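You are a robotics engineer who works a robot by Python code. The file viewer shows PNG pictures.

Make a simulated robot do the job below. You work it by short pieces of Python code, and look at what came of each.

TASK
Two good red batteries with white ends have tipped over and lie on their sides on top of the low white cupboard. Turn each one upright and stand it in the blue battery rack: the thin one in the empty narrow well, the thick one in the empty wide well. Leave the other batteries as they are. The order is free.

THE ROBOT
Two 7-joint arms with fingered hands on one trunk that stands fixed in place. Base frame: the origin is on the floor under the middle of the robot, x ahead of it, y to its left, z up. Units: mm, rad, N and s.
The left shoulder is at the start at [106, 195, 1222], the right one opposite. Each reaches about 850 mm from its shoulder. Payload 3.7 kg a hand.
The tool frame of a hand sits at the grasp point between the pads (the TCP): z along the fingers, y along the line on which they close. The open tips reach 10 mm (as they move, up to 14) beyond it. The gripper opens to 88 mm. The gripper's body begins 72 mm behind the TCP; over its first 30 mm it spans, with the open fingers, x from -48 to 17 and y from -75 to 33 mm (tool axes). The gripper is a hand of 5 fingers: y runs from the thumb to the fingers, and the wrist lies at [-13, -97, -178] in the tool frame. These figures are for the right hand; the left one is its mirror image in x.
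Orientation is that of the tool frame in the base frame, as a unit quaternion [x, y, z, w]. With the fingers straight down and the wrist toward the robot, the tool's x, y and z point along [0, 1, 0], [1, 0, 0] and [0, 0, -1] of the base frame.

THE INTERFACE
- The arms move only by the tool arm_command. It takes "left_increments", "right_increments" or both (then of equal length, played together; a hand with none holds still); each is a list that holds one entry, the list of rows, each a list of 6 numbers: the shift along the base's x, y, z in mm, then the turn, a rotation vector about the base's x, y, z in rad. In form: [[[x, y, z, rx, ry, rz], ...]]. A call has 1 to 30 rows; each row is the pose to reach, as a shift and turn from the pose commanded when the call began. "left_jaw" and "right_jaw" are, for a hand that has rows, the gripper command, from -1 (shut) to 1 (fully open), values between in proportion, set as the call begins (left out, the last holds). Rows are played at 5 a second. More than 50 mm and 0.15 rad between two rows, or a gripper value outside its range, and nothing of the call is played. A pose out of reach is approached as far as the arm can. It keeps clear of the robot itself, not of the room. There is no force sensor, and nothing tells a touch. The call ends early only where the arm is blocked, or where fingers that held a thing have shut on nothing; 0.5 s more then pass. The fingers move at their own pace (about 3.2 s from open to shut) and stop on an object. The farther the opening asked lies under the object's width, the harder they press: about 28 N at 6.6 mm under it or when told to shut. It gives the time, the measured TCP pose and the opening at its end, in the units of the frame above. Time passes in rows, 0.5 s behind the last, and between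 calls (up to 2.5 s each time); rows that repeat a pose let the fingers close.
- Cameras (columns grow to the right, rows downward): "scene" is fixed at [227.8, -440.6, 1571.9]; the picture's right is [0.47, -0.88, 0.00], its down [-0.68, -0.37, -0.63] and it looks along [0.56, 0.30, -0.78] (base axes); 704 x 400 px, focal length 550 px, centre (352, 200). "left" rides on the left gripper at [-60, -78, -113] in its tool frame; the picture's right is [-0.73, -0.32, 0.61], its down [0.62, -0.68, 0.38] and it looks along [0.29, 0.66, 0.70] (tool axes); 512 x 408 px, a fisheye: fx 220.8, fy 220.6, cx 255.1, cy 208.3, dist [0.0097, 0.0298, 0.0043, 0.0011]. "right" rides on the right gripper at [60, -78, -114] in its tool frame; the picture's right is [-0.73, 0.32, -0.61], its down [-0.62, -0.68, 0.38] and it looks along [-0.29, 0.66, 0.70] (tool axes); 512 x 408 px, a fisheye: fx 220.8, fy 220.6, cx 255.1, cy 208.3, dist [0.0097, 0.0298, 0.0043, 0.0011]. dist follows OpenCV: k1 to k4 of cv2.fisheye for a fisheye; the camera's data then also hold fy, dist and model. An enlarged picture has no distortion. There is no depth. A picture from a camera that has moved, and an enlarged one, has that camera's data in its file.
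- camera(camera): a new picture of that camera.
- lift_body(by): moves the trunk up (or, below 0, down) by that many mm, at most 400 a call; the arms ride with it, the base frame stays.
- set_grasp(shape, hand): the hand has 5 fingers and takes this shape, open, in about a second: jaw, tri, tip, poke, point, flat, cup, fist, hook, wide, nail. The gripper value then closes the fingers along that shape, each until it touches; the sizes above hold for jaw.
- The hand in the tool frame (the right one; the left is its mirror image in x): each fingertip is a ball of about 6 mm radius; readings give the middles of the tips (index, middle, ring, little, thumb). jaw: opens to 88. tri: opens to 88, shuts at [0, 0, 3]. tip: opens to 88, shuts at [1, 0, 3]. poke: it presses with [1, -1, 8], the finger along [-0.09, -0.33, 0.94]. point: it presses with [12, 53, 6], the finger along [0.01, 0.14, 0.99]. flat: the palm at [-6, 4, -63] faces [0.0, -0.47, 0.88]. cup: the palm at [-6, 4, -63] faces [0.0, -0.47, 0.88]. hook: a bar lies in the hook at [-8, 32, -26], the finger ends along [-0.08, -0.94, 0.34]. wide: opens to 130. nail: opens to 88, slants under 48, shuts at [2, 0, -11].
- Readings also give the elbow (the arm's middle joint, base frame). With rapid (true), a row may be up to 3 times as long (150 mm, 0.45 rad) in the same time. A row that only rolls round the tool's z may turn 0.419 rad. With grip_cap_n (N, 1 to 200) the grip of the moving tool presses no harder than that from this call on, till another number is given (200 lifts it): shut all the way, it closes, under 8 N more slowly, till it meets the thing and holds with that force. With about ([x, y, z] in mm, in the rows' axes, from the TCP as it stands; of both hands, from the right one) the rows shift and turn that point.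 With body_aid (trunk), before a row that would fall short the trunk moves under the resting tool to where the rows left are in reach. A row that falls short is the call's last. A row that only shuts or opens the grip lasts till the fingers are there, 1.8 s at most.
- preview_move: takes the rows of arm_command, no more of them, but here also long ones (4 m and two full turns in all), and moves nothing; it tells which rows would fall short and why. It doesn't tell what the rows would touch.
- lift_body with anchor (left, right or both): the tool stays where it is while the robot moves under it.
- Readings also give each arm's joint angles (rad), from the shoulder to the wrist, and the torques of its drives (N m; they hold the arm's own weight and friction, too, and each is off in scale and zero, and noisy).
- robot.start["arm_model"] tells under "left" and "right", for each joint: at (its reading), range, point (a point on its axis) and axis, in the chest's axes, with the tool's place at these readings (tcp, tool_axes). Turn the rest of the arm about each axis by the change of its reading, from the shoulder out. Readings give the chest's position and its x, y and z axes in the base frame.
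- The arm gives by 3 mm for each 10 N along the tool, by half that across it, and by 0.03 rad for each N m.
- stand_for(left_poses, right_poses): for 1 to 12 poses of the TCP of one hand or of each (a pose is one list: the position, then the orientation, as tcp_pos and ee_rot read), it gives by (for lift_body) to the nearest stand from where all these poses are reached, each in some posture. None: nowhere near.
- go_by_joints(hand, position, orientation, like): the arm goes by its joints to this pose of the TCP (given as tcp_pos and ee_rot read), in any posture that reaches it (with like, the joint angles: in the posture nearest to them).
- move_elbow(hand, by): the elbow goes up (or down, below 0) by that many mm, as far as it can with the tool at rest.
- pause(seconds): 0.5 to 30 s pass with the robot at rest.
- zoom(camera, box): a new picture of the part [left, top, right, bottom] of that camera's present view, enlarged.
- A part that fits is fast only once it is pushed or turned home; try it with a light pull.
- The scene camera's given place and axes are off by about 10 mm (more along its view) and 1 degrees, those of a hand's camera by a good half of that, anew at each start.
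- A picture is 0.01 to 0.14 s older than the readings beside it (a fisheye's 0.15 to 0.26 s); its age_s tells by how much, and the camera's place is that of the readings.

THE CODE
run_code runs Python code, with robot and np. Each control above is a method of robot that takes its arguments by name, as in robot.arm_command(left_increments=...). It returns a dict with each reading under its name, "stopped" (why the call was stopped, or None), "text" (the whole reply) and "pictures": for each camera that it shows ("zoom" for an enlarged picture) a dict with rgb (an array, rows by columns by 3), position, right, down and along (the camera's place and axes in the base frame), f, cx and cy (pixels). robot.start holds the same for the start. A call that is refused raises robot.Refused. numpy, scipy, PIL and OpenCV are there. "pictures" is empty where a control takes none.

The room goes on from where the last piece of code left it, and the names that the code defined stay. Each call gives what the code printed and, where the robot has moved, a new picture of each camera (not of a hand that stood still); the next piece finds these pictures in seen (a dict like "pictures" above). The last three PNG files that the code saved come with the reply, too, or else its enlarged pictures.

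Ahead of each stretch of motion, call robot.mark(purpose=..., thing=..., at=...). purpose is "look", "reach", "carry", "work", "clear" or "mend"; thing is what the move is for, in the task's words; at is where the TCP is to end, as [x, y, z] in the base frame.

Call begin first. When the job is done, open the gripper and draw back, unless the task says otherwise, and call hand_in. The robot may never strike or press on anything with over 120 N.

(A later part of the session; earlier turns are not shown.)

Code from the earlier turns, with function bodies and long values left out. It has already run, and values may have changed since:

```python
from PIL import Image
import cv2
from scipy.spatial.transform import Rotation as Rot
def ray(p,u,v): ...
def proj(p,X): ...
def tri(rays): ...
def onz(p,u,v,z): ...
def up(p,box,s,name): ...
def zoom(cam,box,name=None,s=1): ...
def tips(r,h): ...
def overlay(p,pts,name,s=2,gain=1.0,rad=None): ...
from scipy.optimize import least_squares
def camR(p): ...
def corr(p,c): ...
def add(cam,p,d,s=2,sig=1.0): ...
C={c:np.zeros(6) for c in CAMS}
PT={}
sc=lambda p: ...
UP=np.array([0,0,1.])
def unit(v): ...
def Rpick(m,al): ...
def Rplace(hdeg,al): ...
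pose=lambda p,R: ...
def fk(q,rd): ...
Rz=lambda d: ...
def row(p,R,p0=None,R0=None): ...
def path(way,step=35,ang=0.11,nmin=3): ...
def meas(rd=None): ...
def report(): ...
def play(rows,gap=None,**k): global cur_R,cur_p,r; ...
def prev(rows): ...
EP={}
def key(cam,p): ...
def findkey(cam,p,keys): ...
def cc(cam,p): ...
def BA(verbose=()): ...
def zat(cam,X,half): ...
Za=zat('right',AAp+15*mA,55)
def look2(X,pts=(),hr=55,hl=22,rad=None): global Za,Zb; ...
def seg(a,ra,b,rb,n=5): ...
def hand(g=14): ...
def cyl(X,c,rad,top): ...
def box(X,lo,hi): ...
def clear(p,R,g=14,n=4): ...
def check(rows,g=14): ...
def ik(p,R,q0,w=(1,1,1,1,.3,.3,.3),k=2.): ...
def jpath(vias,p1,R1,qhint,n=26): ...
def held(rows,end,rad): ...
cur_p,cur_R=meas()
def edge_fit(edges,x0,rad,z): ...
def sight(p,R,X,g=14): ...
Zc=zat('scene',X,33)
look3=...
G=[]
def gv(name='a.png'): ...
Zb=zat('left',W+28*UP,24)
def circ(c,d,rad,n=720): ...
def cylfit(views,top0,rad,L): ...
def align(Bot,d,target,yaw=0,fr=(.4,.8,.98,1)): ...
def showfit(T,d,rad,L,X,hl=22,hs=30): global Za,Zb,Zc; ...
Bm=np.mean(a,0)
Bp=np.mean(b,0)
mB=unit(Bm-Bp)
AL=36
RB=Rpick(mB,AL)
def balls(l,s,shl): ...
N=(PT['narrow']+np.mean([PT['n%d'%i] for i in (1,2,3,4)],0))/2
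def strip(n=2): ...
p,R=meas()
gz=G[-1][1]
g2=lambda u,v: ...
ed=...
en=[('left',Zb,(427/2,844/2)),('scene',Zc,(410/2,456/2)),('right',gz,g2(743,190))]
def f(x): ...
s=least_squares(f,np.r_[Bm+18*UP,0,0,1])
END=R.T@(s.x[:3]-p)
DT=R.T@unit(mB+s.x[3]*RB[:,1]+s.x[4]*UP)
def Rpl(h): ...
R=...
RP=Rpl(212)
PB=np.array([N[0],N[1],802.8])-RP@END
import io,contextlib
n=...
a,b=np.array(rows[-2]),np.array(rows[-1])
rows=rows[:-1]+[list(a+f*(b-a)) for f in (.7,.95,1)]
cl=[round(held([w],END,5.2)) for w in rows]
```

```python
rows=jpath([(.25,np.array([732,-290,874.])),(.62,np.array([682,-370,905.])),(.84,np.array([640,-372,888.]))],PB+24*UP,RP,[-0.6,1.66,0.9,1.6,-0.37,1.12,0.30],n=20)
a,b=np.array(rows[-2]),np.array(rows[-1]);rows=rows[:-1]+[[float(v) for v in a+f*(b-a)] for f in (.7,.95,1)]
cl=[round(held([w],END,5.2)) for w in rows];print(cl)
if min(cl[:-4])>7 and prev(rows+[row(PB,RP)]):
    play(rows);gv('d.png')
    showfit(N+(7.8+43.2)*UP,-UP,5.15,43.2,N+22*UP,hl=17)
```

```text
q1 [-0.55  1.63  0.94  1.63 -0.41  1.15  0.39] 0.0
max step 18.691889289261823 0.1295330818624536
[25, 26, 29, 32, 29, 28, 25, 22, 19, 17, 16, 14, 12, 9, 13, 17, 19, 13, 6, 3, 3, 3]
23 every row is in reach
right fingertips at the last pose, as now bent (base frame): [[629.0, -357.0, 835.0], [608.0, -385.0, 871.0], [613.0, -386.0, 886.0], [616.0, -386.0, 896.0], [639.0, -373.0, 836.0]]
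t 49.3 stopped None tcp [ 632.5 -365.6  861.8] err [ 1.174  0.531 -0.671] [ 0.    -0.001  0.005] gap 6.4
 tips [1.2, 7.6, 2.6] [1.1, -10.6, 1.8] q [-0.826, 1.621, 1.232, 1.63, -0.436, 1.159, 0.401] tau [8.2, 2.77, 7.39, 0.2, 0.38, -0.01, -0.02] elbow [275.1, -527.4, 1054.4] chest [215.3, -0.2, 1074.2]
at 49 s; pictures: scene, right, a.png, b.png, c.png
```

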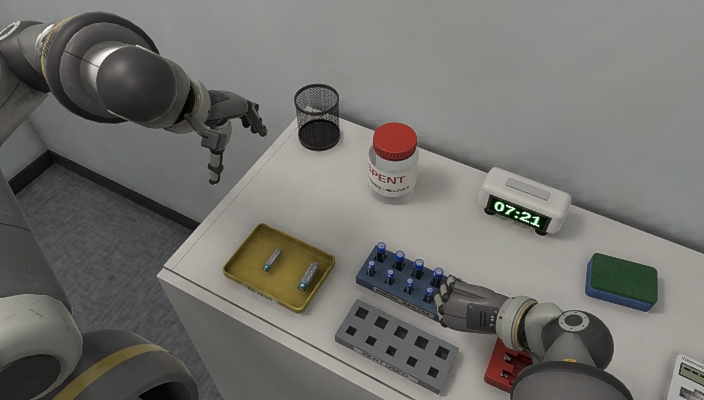

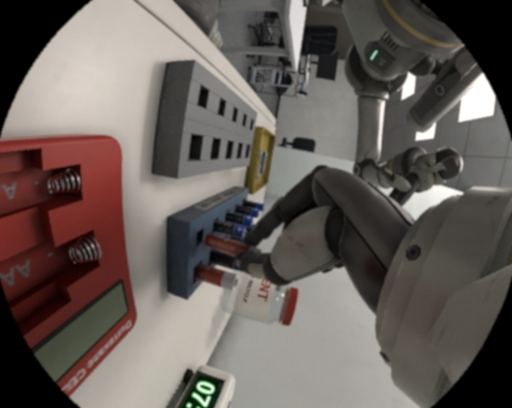

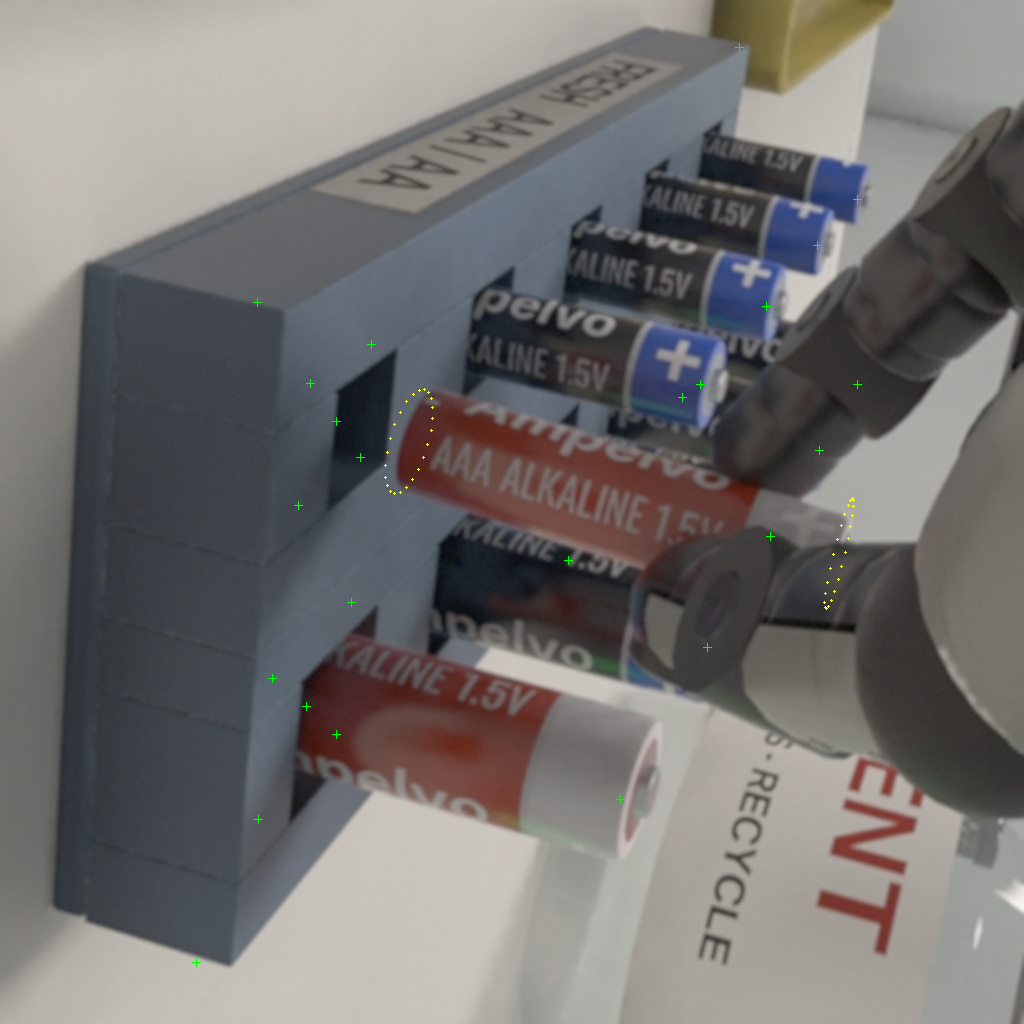

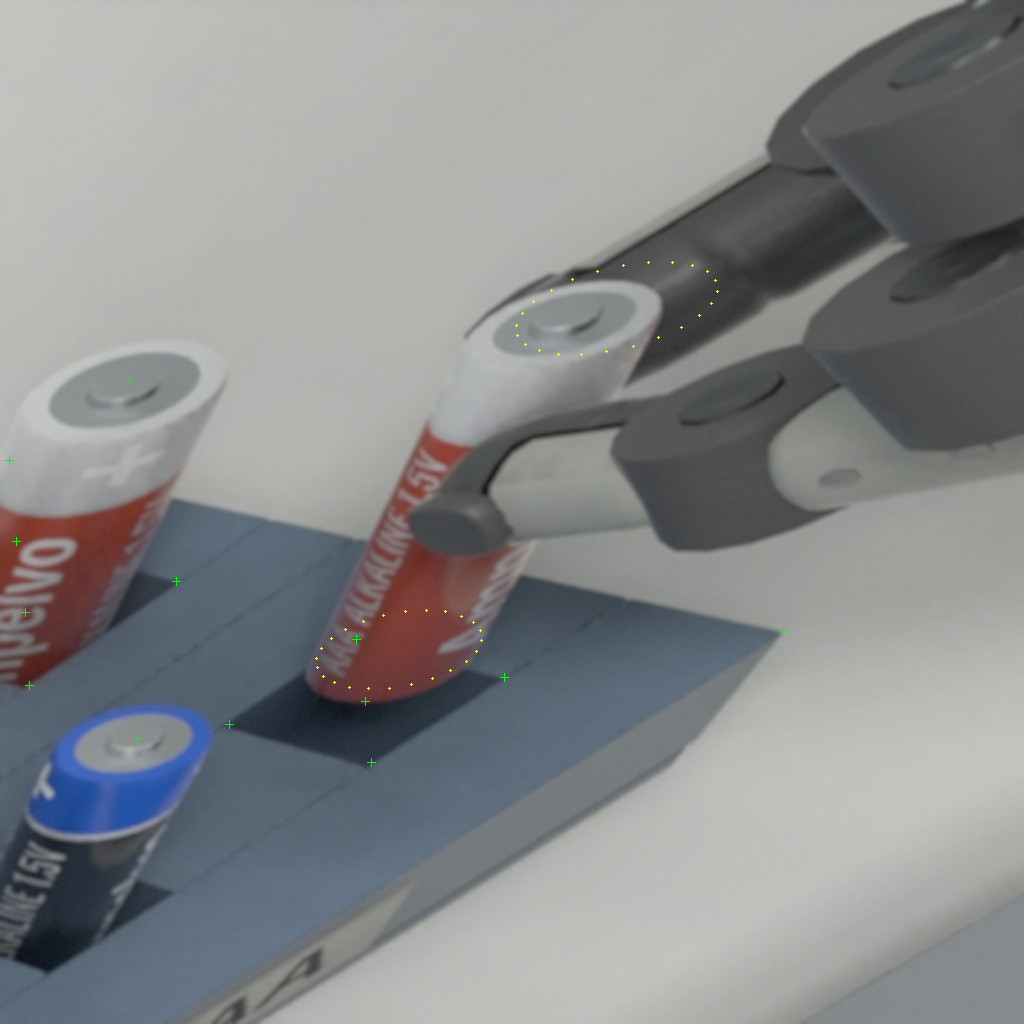

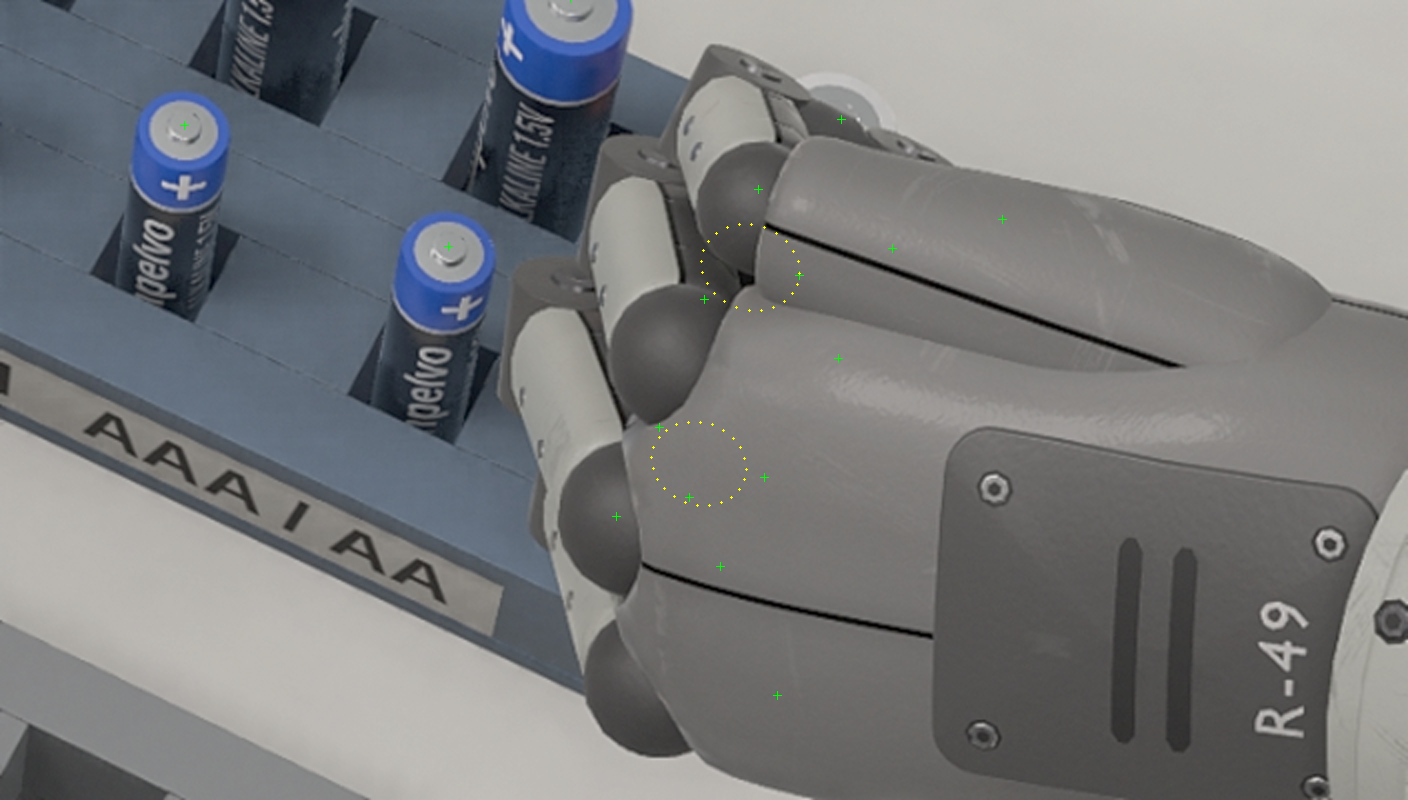

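```python
def pnp(cam,z,ob):
    s=least_squares(lambda x:np.r_[(2*proj(corr(z,C[cam]+x),np.array([PT[k] for k in ob]))-np.array(list(ob.values()))).ravel()/2,x/[2,2,2,.01,.01,.01]],np.zeros(6));print(s.x,s.fun[:-6].round(1))
    EP[findkey(cam,z,EP) or key(cam,z)]=s.x
pnp('right',Za,{'cFR':(286,308),'cBR':(231,966),'cFL':(750,46),'n3':(337,389),'n4':(397,349),'n2':(328,510),'n1':(389,461),'a4':(725,385),'a3':(786,302),'a2':(832,240),'a1':(870,195),'w3':(304,681),'w2':(291,824)})
p,R=meas()
T,d=cylfit([('left',Zb,(2,-1.5),(565,318),[(428,425),(309,673),(526,560),(483,652)],[(360,702),(320,694),(430,689)]),('right',Za,(0,0),None,[(440,394),(757,487),(410,486),(645,563)],[])],N+50*UP,5.1,43.2)
q=cc('right',Za);u=2*proj(q,circ(T+43.2*d,d,5.1));print(u[u[:,0].argmin()],(397,462),N)
print('in tool',R.T@(T+43.2*d-p),R.T@d)
```

```text
[-2.357 -0.576 -0.238 -0.004  0.     0.013] [ 0.3  0.3  0.5  0.2 -0.  -0.8  0.8 -0.3  0.  -0.3 -0.3 -0.3 -1.1 -0.1 -0.7 -0.9 -0.3  0.7  0.8  1.1  0.3  0.2 -0.2  0.6 -0.  -0.4]
res [-0.1 -0.1  0.1 -0.1  0.1 -0.   0.4  0.1  0.1 -0.  -0.6 -0.  -0.3 -0.3]
top [ 637.534 -364.692  868.237] bottom [ 634.536 -364.495  825.142] dir [-0.069  0.005 -0.998]
[397.472 471.191] (397, 462) [ 634.86  -364.571  818.99 ]
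in tool [27.196 -1.893 24.617] [ 0.816 -0.007  0.578]
at 49 s; pictures: none, as the robot has not moved
```

```python
rows=align(T+43.2*d,unit([-.058,.004,-1]),N+1.8*UP,fr=(.45,.85,.98,1,1))
play(rows);gv('d.png')
showfit(N+(1.8+43.2)*UP,-UP,5.15,43.2,N+22*UP,hl=17);strip()
Image.open('a.png').save('a.png');Image.open('b.png').save('b.png')
```

```text
dp [-1.794  0.07  -4.527] rot [-0.004 -0.058  0.   ]
t 50.4 stopped None tcp [ 629.7 -364.1  858.3] err [0.168 1.961 0.356] [-0.002  0.003  0.005] gap 6.4
 tips [1.2, 7.6, 2.6] [1.1, -10.6, 1.8] q [-0.833, 1.602, 1.223, 1.658, -0.431, 1.122, 0.339] tau [8.52, 1.4, 7.62, 0.4, 0.37, -0.08, 0.1] elbow [269.3, -527.8, 1054.9] chest [215.3, -0.2, 1074.2]
at 50 s; pictures: scene, right, d.png, a.png, b.png
```

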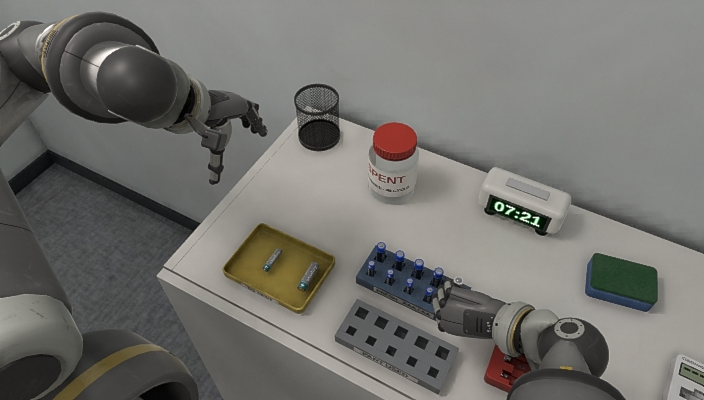

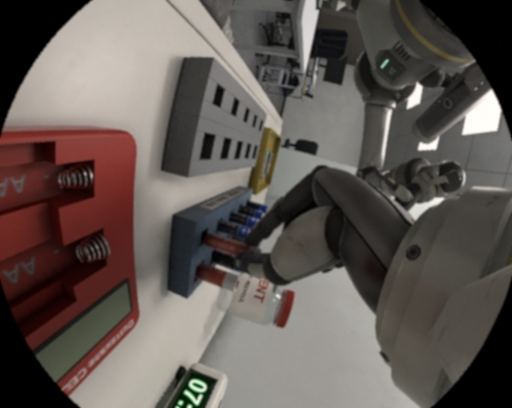

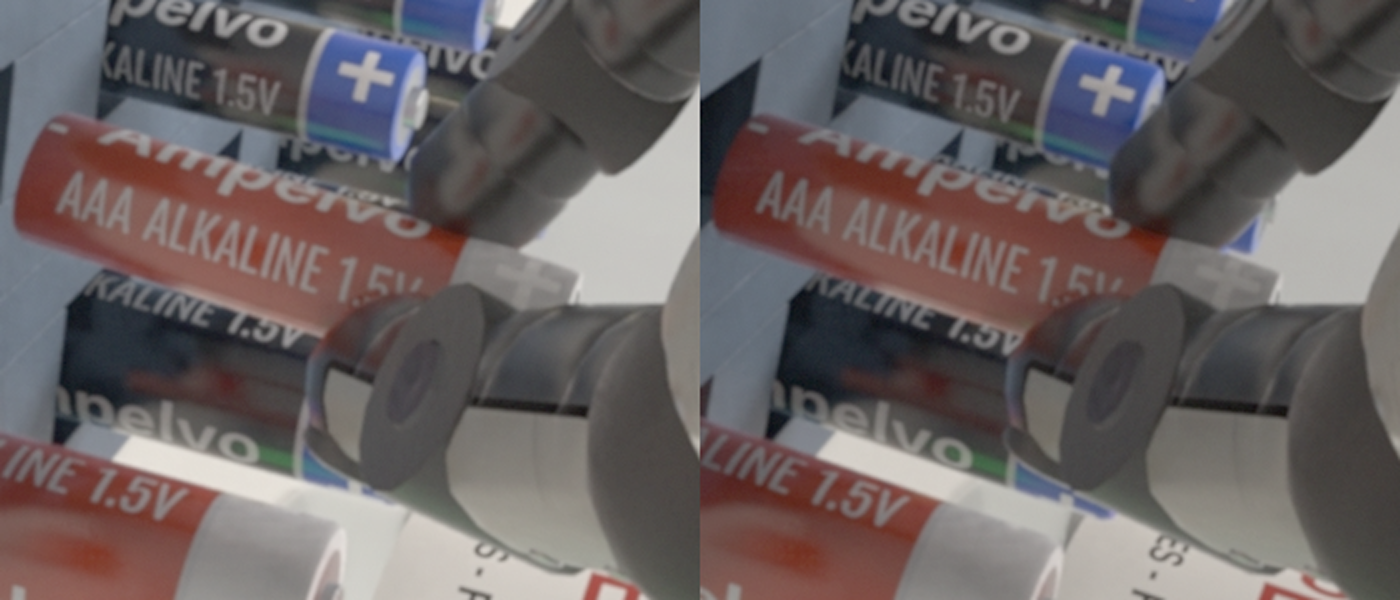

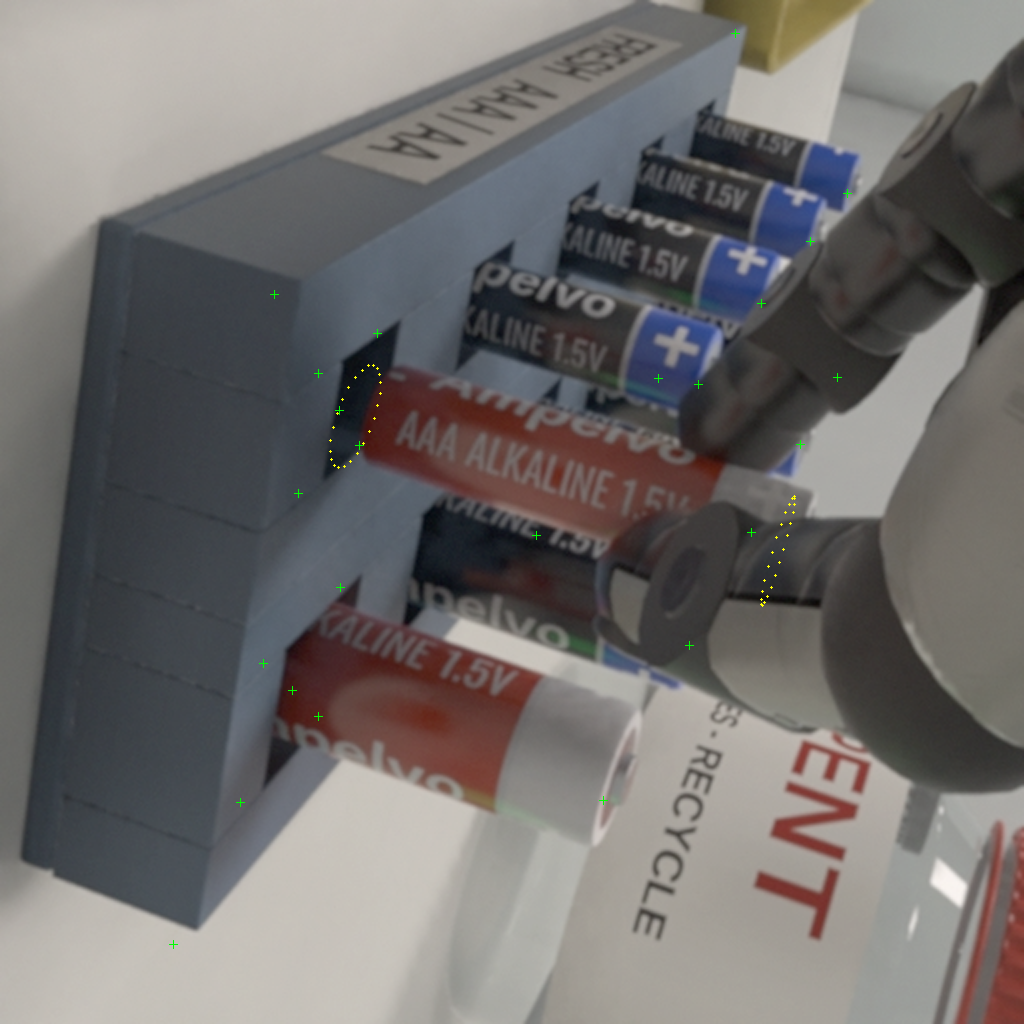

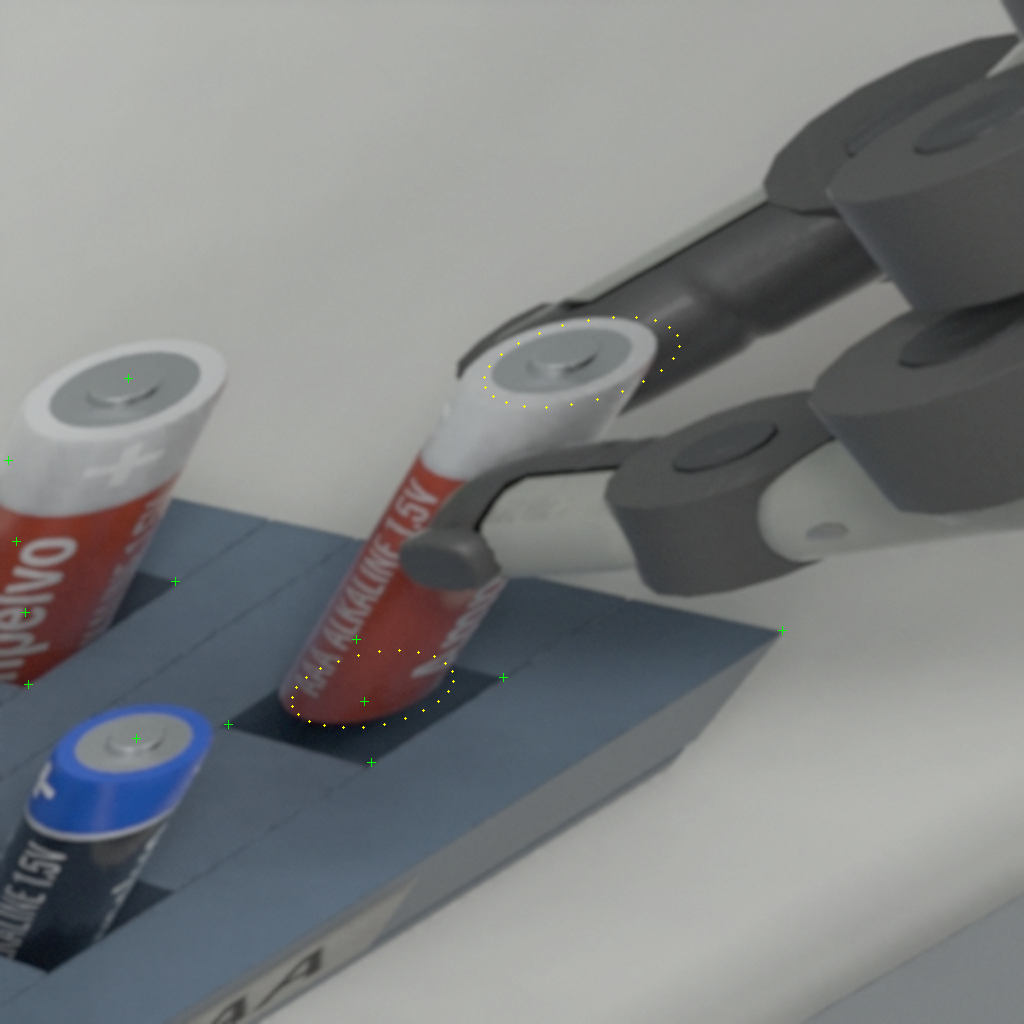

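```python
pnp('right',Za,{'cFR':(301,279),'cBR':(196,931),'cFL':(746,26),'n3':(344,360),'n4':(400,322),'n2':(324,480),'a1':(860,183),'w3':(287,650),'w2':(264,790),'w4':(362,575)})
p,R=meas()
T,d=cylfit([('left',Zb,(1.5,-1.5),(560,361),[(419,457),(280,693),(497,597),(449,672)],[(335,724),(292,715),(400,711)]),('right',Za,(0,0),None,[(406,367),(724,460),(376,460),(611,537)],[])],N+45*UP,5.1,43.2)
q=cc('right',Za);u=2*proj(q,circ(T+43.2*d,d,5.1));print(u[u[:,0].argmin()],(363,436),N)
print('in tool',R.T@(T+43.2*d-p),R.T@d)
```

```text
[-2.559  1.097  0.008 -0.001  0.002  0.   ] [ 0.4  0.4  0.9 -0.1  0.5 -0.6 -0.6 -0.1 -0.1 -0.5 -0.6 -0.1 -0.1  0.9 -0.2  0.3 -0.2 -0.1  0.  -0.1]
res [-0.  -0.1  0.  -0.1  0.1  0.1  0.2  0.   0.1 -0.1 -0.5 -0.1 -0.4 -0.2]
top [ 635.724 -363.721  864.871] bottom [ 635.665 -364.203  821.674] dir [-0.001 -0.011 -1.   ]
[363.804 445.78 ] (363, 436) [ 634.86  -364.571  818.99 ]
in tool [26.636 -3.772 25.561] [ 0.812 -0.022  0.583]
at 50 s; pictures: none, as the robot has not moved
```

```python
e=np.array([-.75,-.4,0])
play([row(cur_p+e-1.2*UP,cur_R),row(cur_p+e-2.6*UP,cur_R),row(cur_p+e-3.0*UP,cur_R)]);gv('d.png')
showfit(N+(-.3+43.2)*UP,-UP,5.15,43.2,N+22*UP,hl=17);strip()
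Image.open('a.png').save('a.png');Image.open('b.png').save('b.png')
```

```text
t 51.2 stopped None tcp [ 627.4 -366.1  854.6] err [-1.382  0.361 -0.344] [-0.     0.003  0.006] gap 6.1
 tips [1.2, 7.6, 2.6] [1.4, -11.9, 3.2] q [-0.836, 1.6, 1.215, 1.656, -0.426, 1.119, 0.326] tau [7.67, 1.59, 7.43, 0.03, 0.43, -0.04, -0.04] elbow [268.2, -524.0, 1052.9] chest [215.3, -0.2, 1074.1]
at 51 s; pictures: scene, right, d.png, a.png, b.png
```

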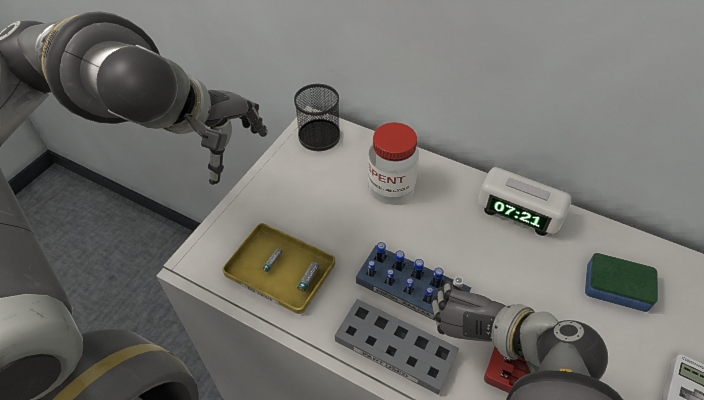

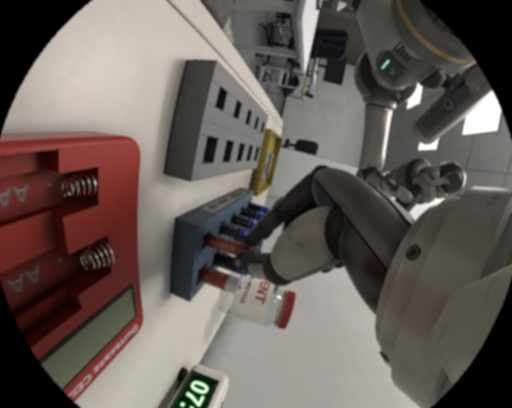

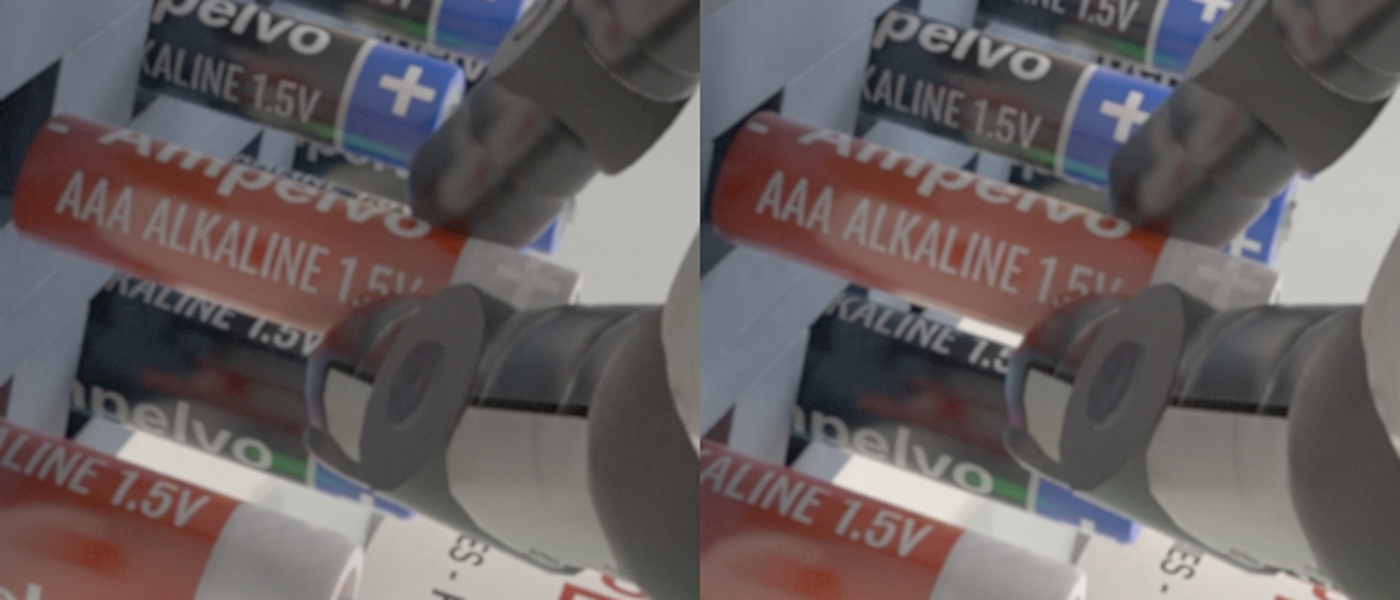

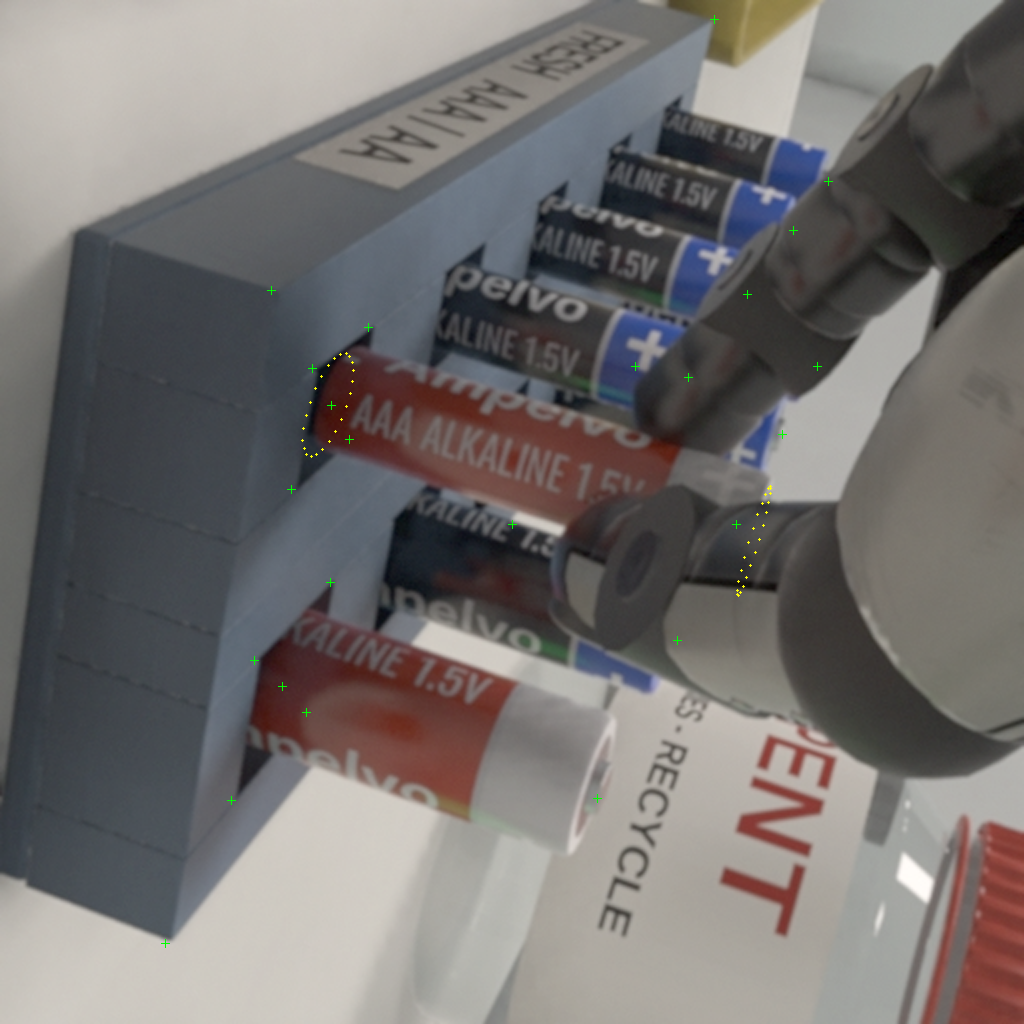

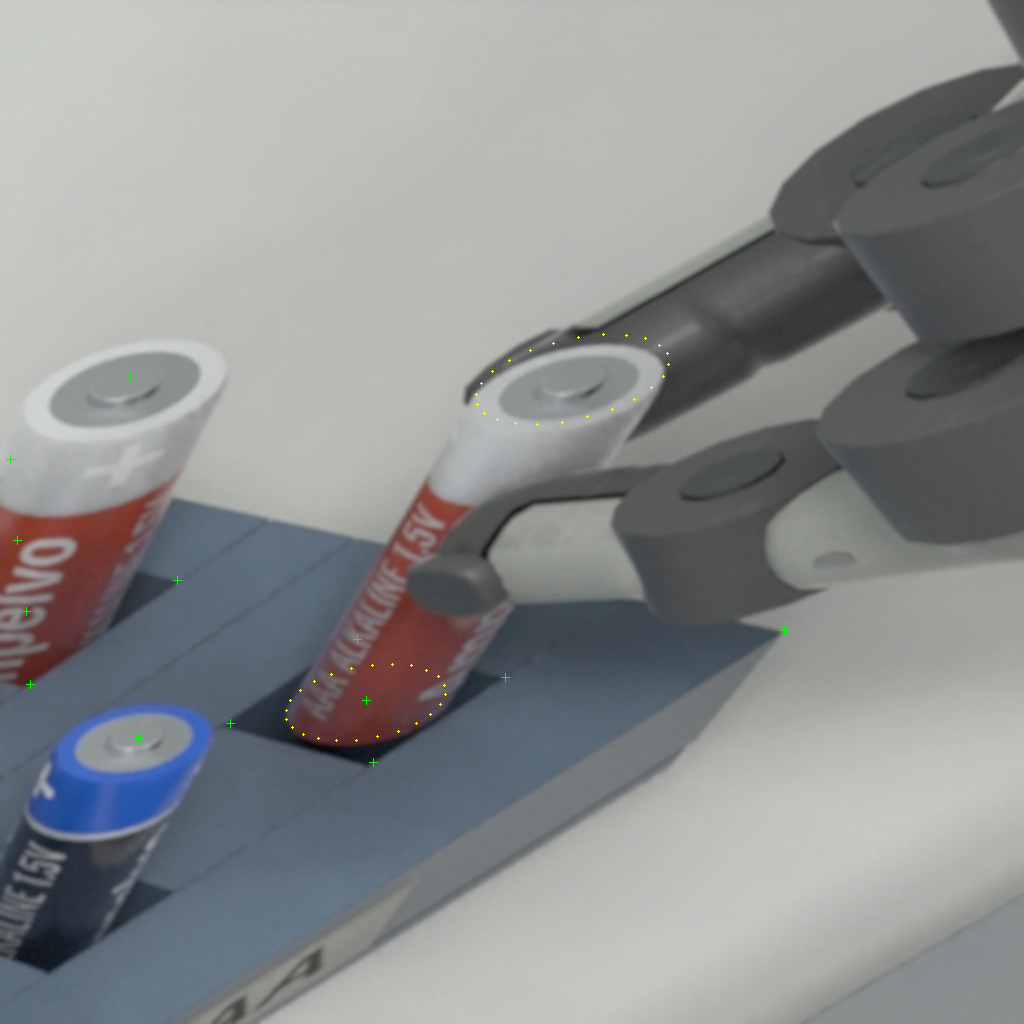

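```python
e=np.array([.5,-.1,0])
play([row(cur_p+e-.5*UP,cur_R),row(cur_p+e-2*UP,cur_R),row(cur_p+e-3.0*UP,cur_R)]);gv('d.png')
showfit(N+(-3+43.2)*UP,-UP,5.15,43.2,N+22*UP,hl=17);strip()
Image.open('a.png').save('a.png');Image.open('b.png').save('b.png')
```

```text
t 52.0 stopped None tcp [ 628.9 -365.5  852.7] err [-0.382  1.061  0.756] [-0.     0.003  0.006] gap 5.7
 tips [1.2, 7.6, 2.6] [1.8, -11.3, 2.7] q [-0.84, 1.606, 1.211, 1.653, -0.422, 1.115, 0.319] tau [7.81, 2.4, 7.51, 0.31, 0.41, -0.01, 0.03] elbow [272.1, -526.8, 1054.2] chest [215.4, -0.2, 1074.1]
at 52 s; pictures: scene, d.png, a.png, b.png
```

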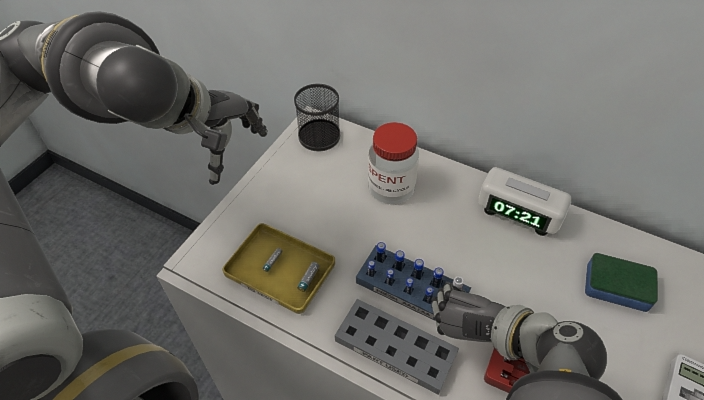

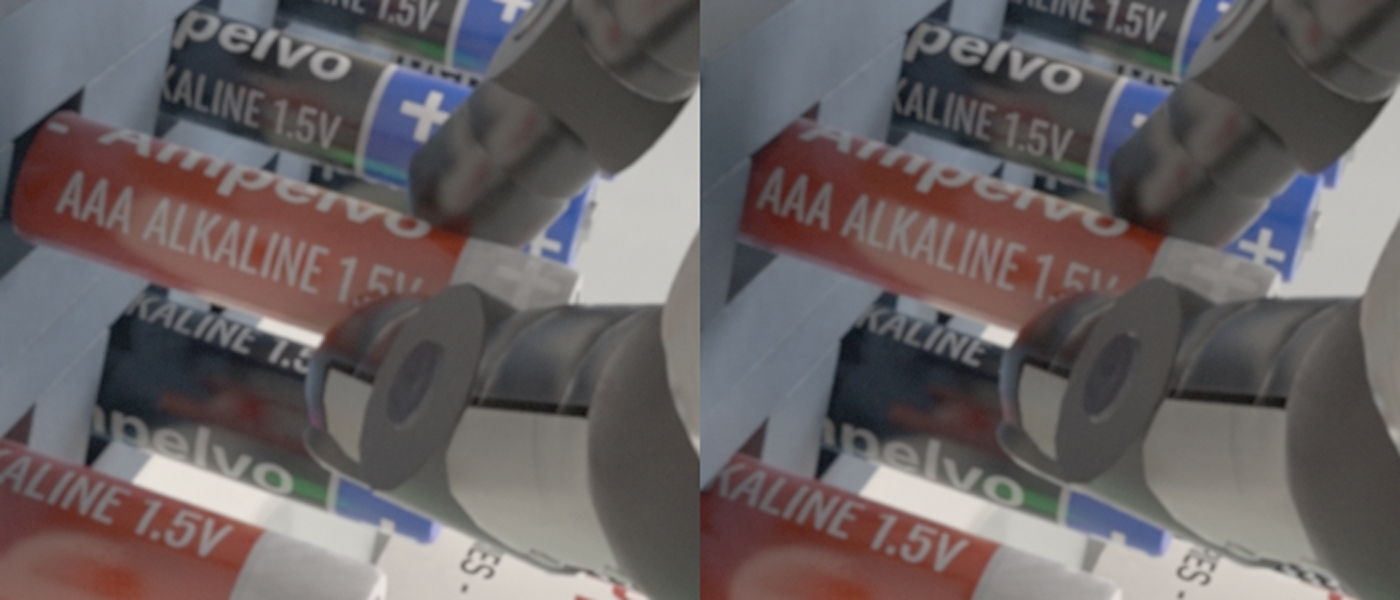

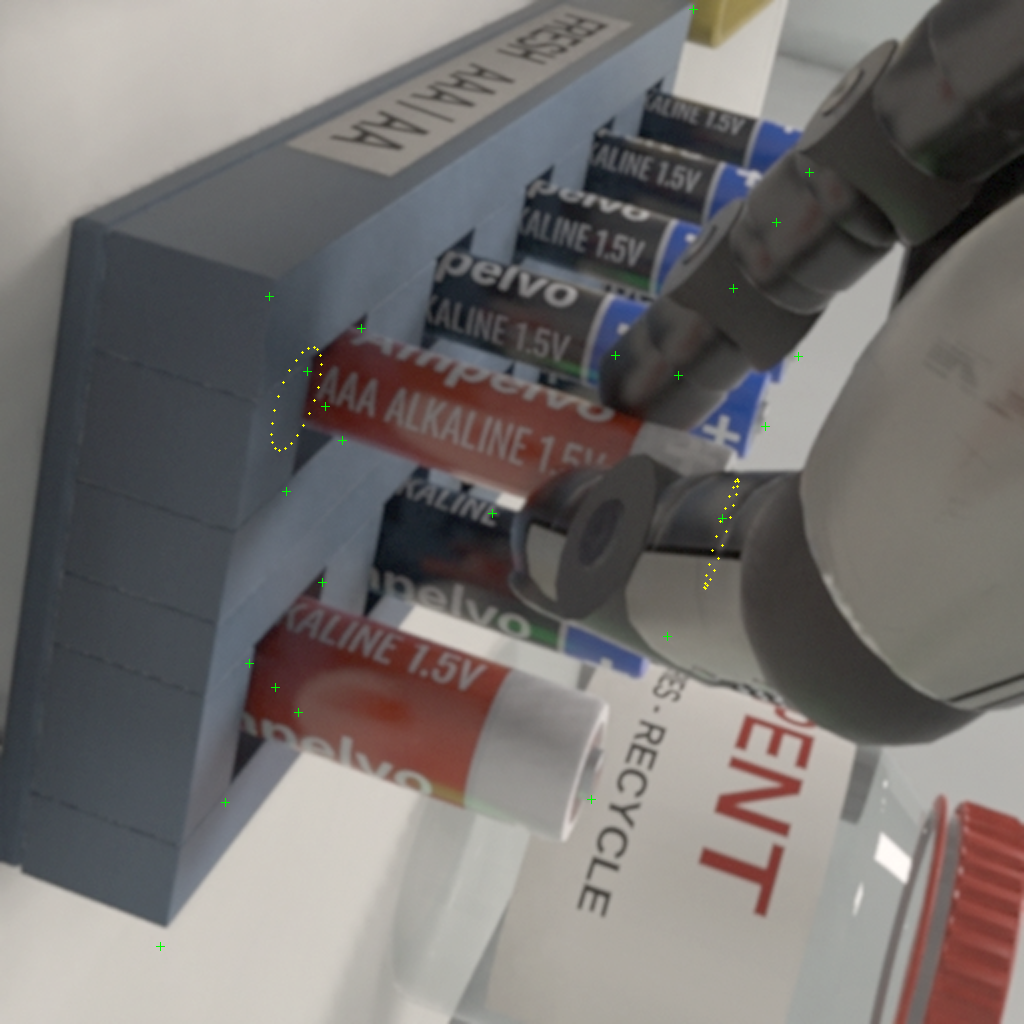

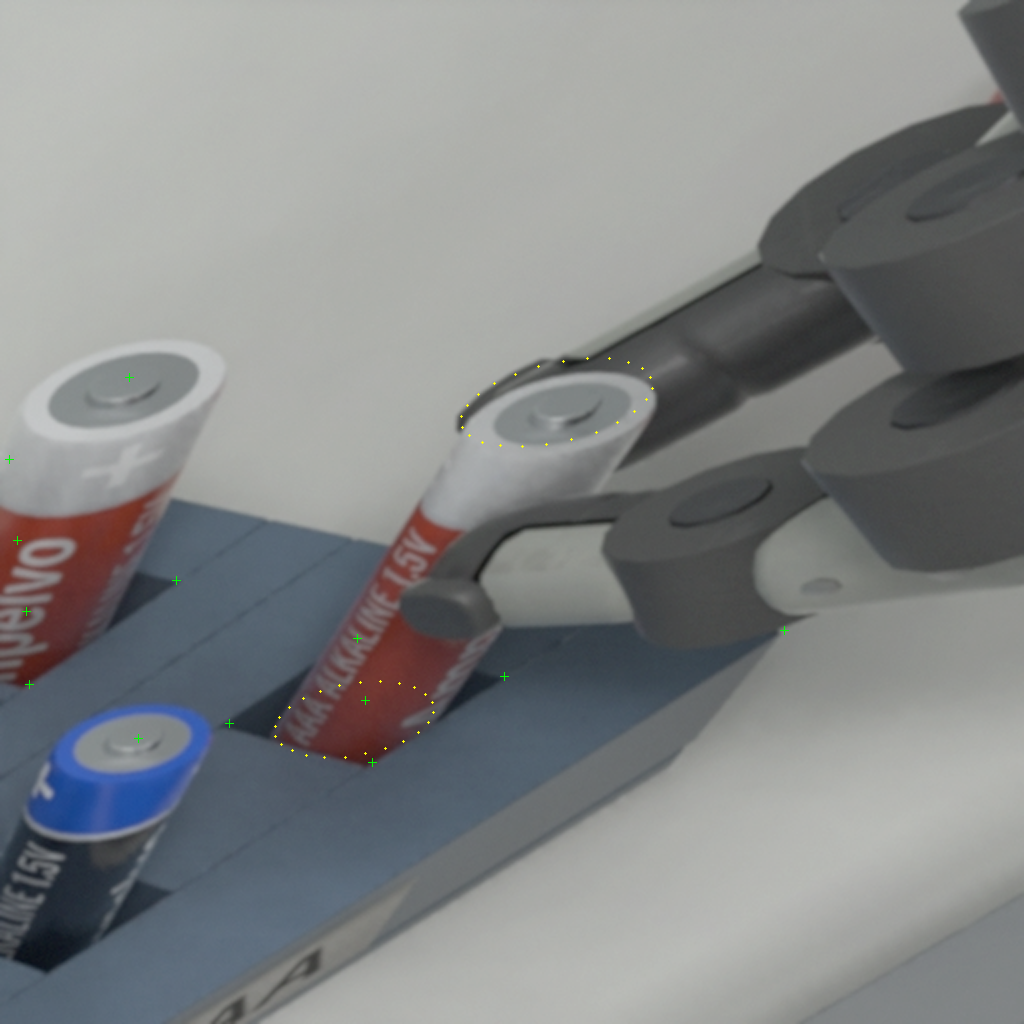

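```python
tg=cur_p+np.array([.6,-.3,-12.5]);print(clear(tg,cur_R,18,6))
play(path([(tg,cur_R)],step=6))
robot.mark(purpose='clear',thing='thin red battery',at=[560,-430,950])
play([[0]*6],gap=16)
showfit(N+27*UP,-UP,5.15,43.2,N+18*UP,hl=20)
```

```text
[(8.4, 'thumb', 'rack'), (10.7, 'idx', 'rack'), (10.9, 'idx', 'a4'), (12.1, 'cam', 'tester'), (13.0, 'thumb', 'A5'), (24.8, 'idx', 'grey')]
t 53.2 stopped None tcp [ 630.6 -364.9  839. ] err [ 0.718  1.961 -0.444] [-0.002  0.003  0.005] gap 6.1
 tips [1.2, 7.6, 2.6] [1.8, -11.3, 2.7] q [-0.855, 1.62, 1.19, 1.637, -0.403, 1.101, 0.279] tau [7.78, 1.16, 6.72, 0.14, 0.32, 0.07, -0.04] elbow [272.1, -524.7, 1055.8] chest [215.3, -0.2, 1074.2]
t 54.7 stopped None tcp [ 630.3 -364.9  838.8] err [ 0.418  1.961 -0.644] [-0.002  0.003  0.005] gap 14.2
 tips [-0.1, 13.9, 4.1] [1.4, -14.9, 3.2] q [-0.855, 1.62, 1.189, 1.639, -0.403, 1.101, 0.279] tau [7.95, 2.01, 7.36, 0.1, 0.42, 0.08, 0.02] elbow [272.1, -524.7, 1055.8] chest [215.3, -0.2, 1074.2]
at 55 s; pictures: scene, right, a.png, b.png, c.png
```

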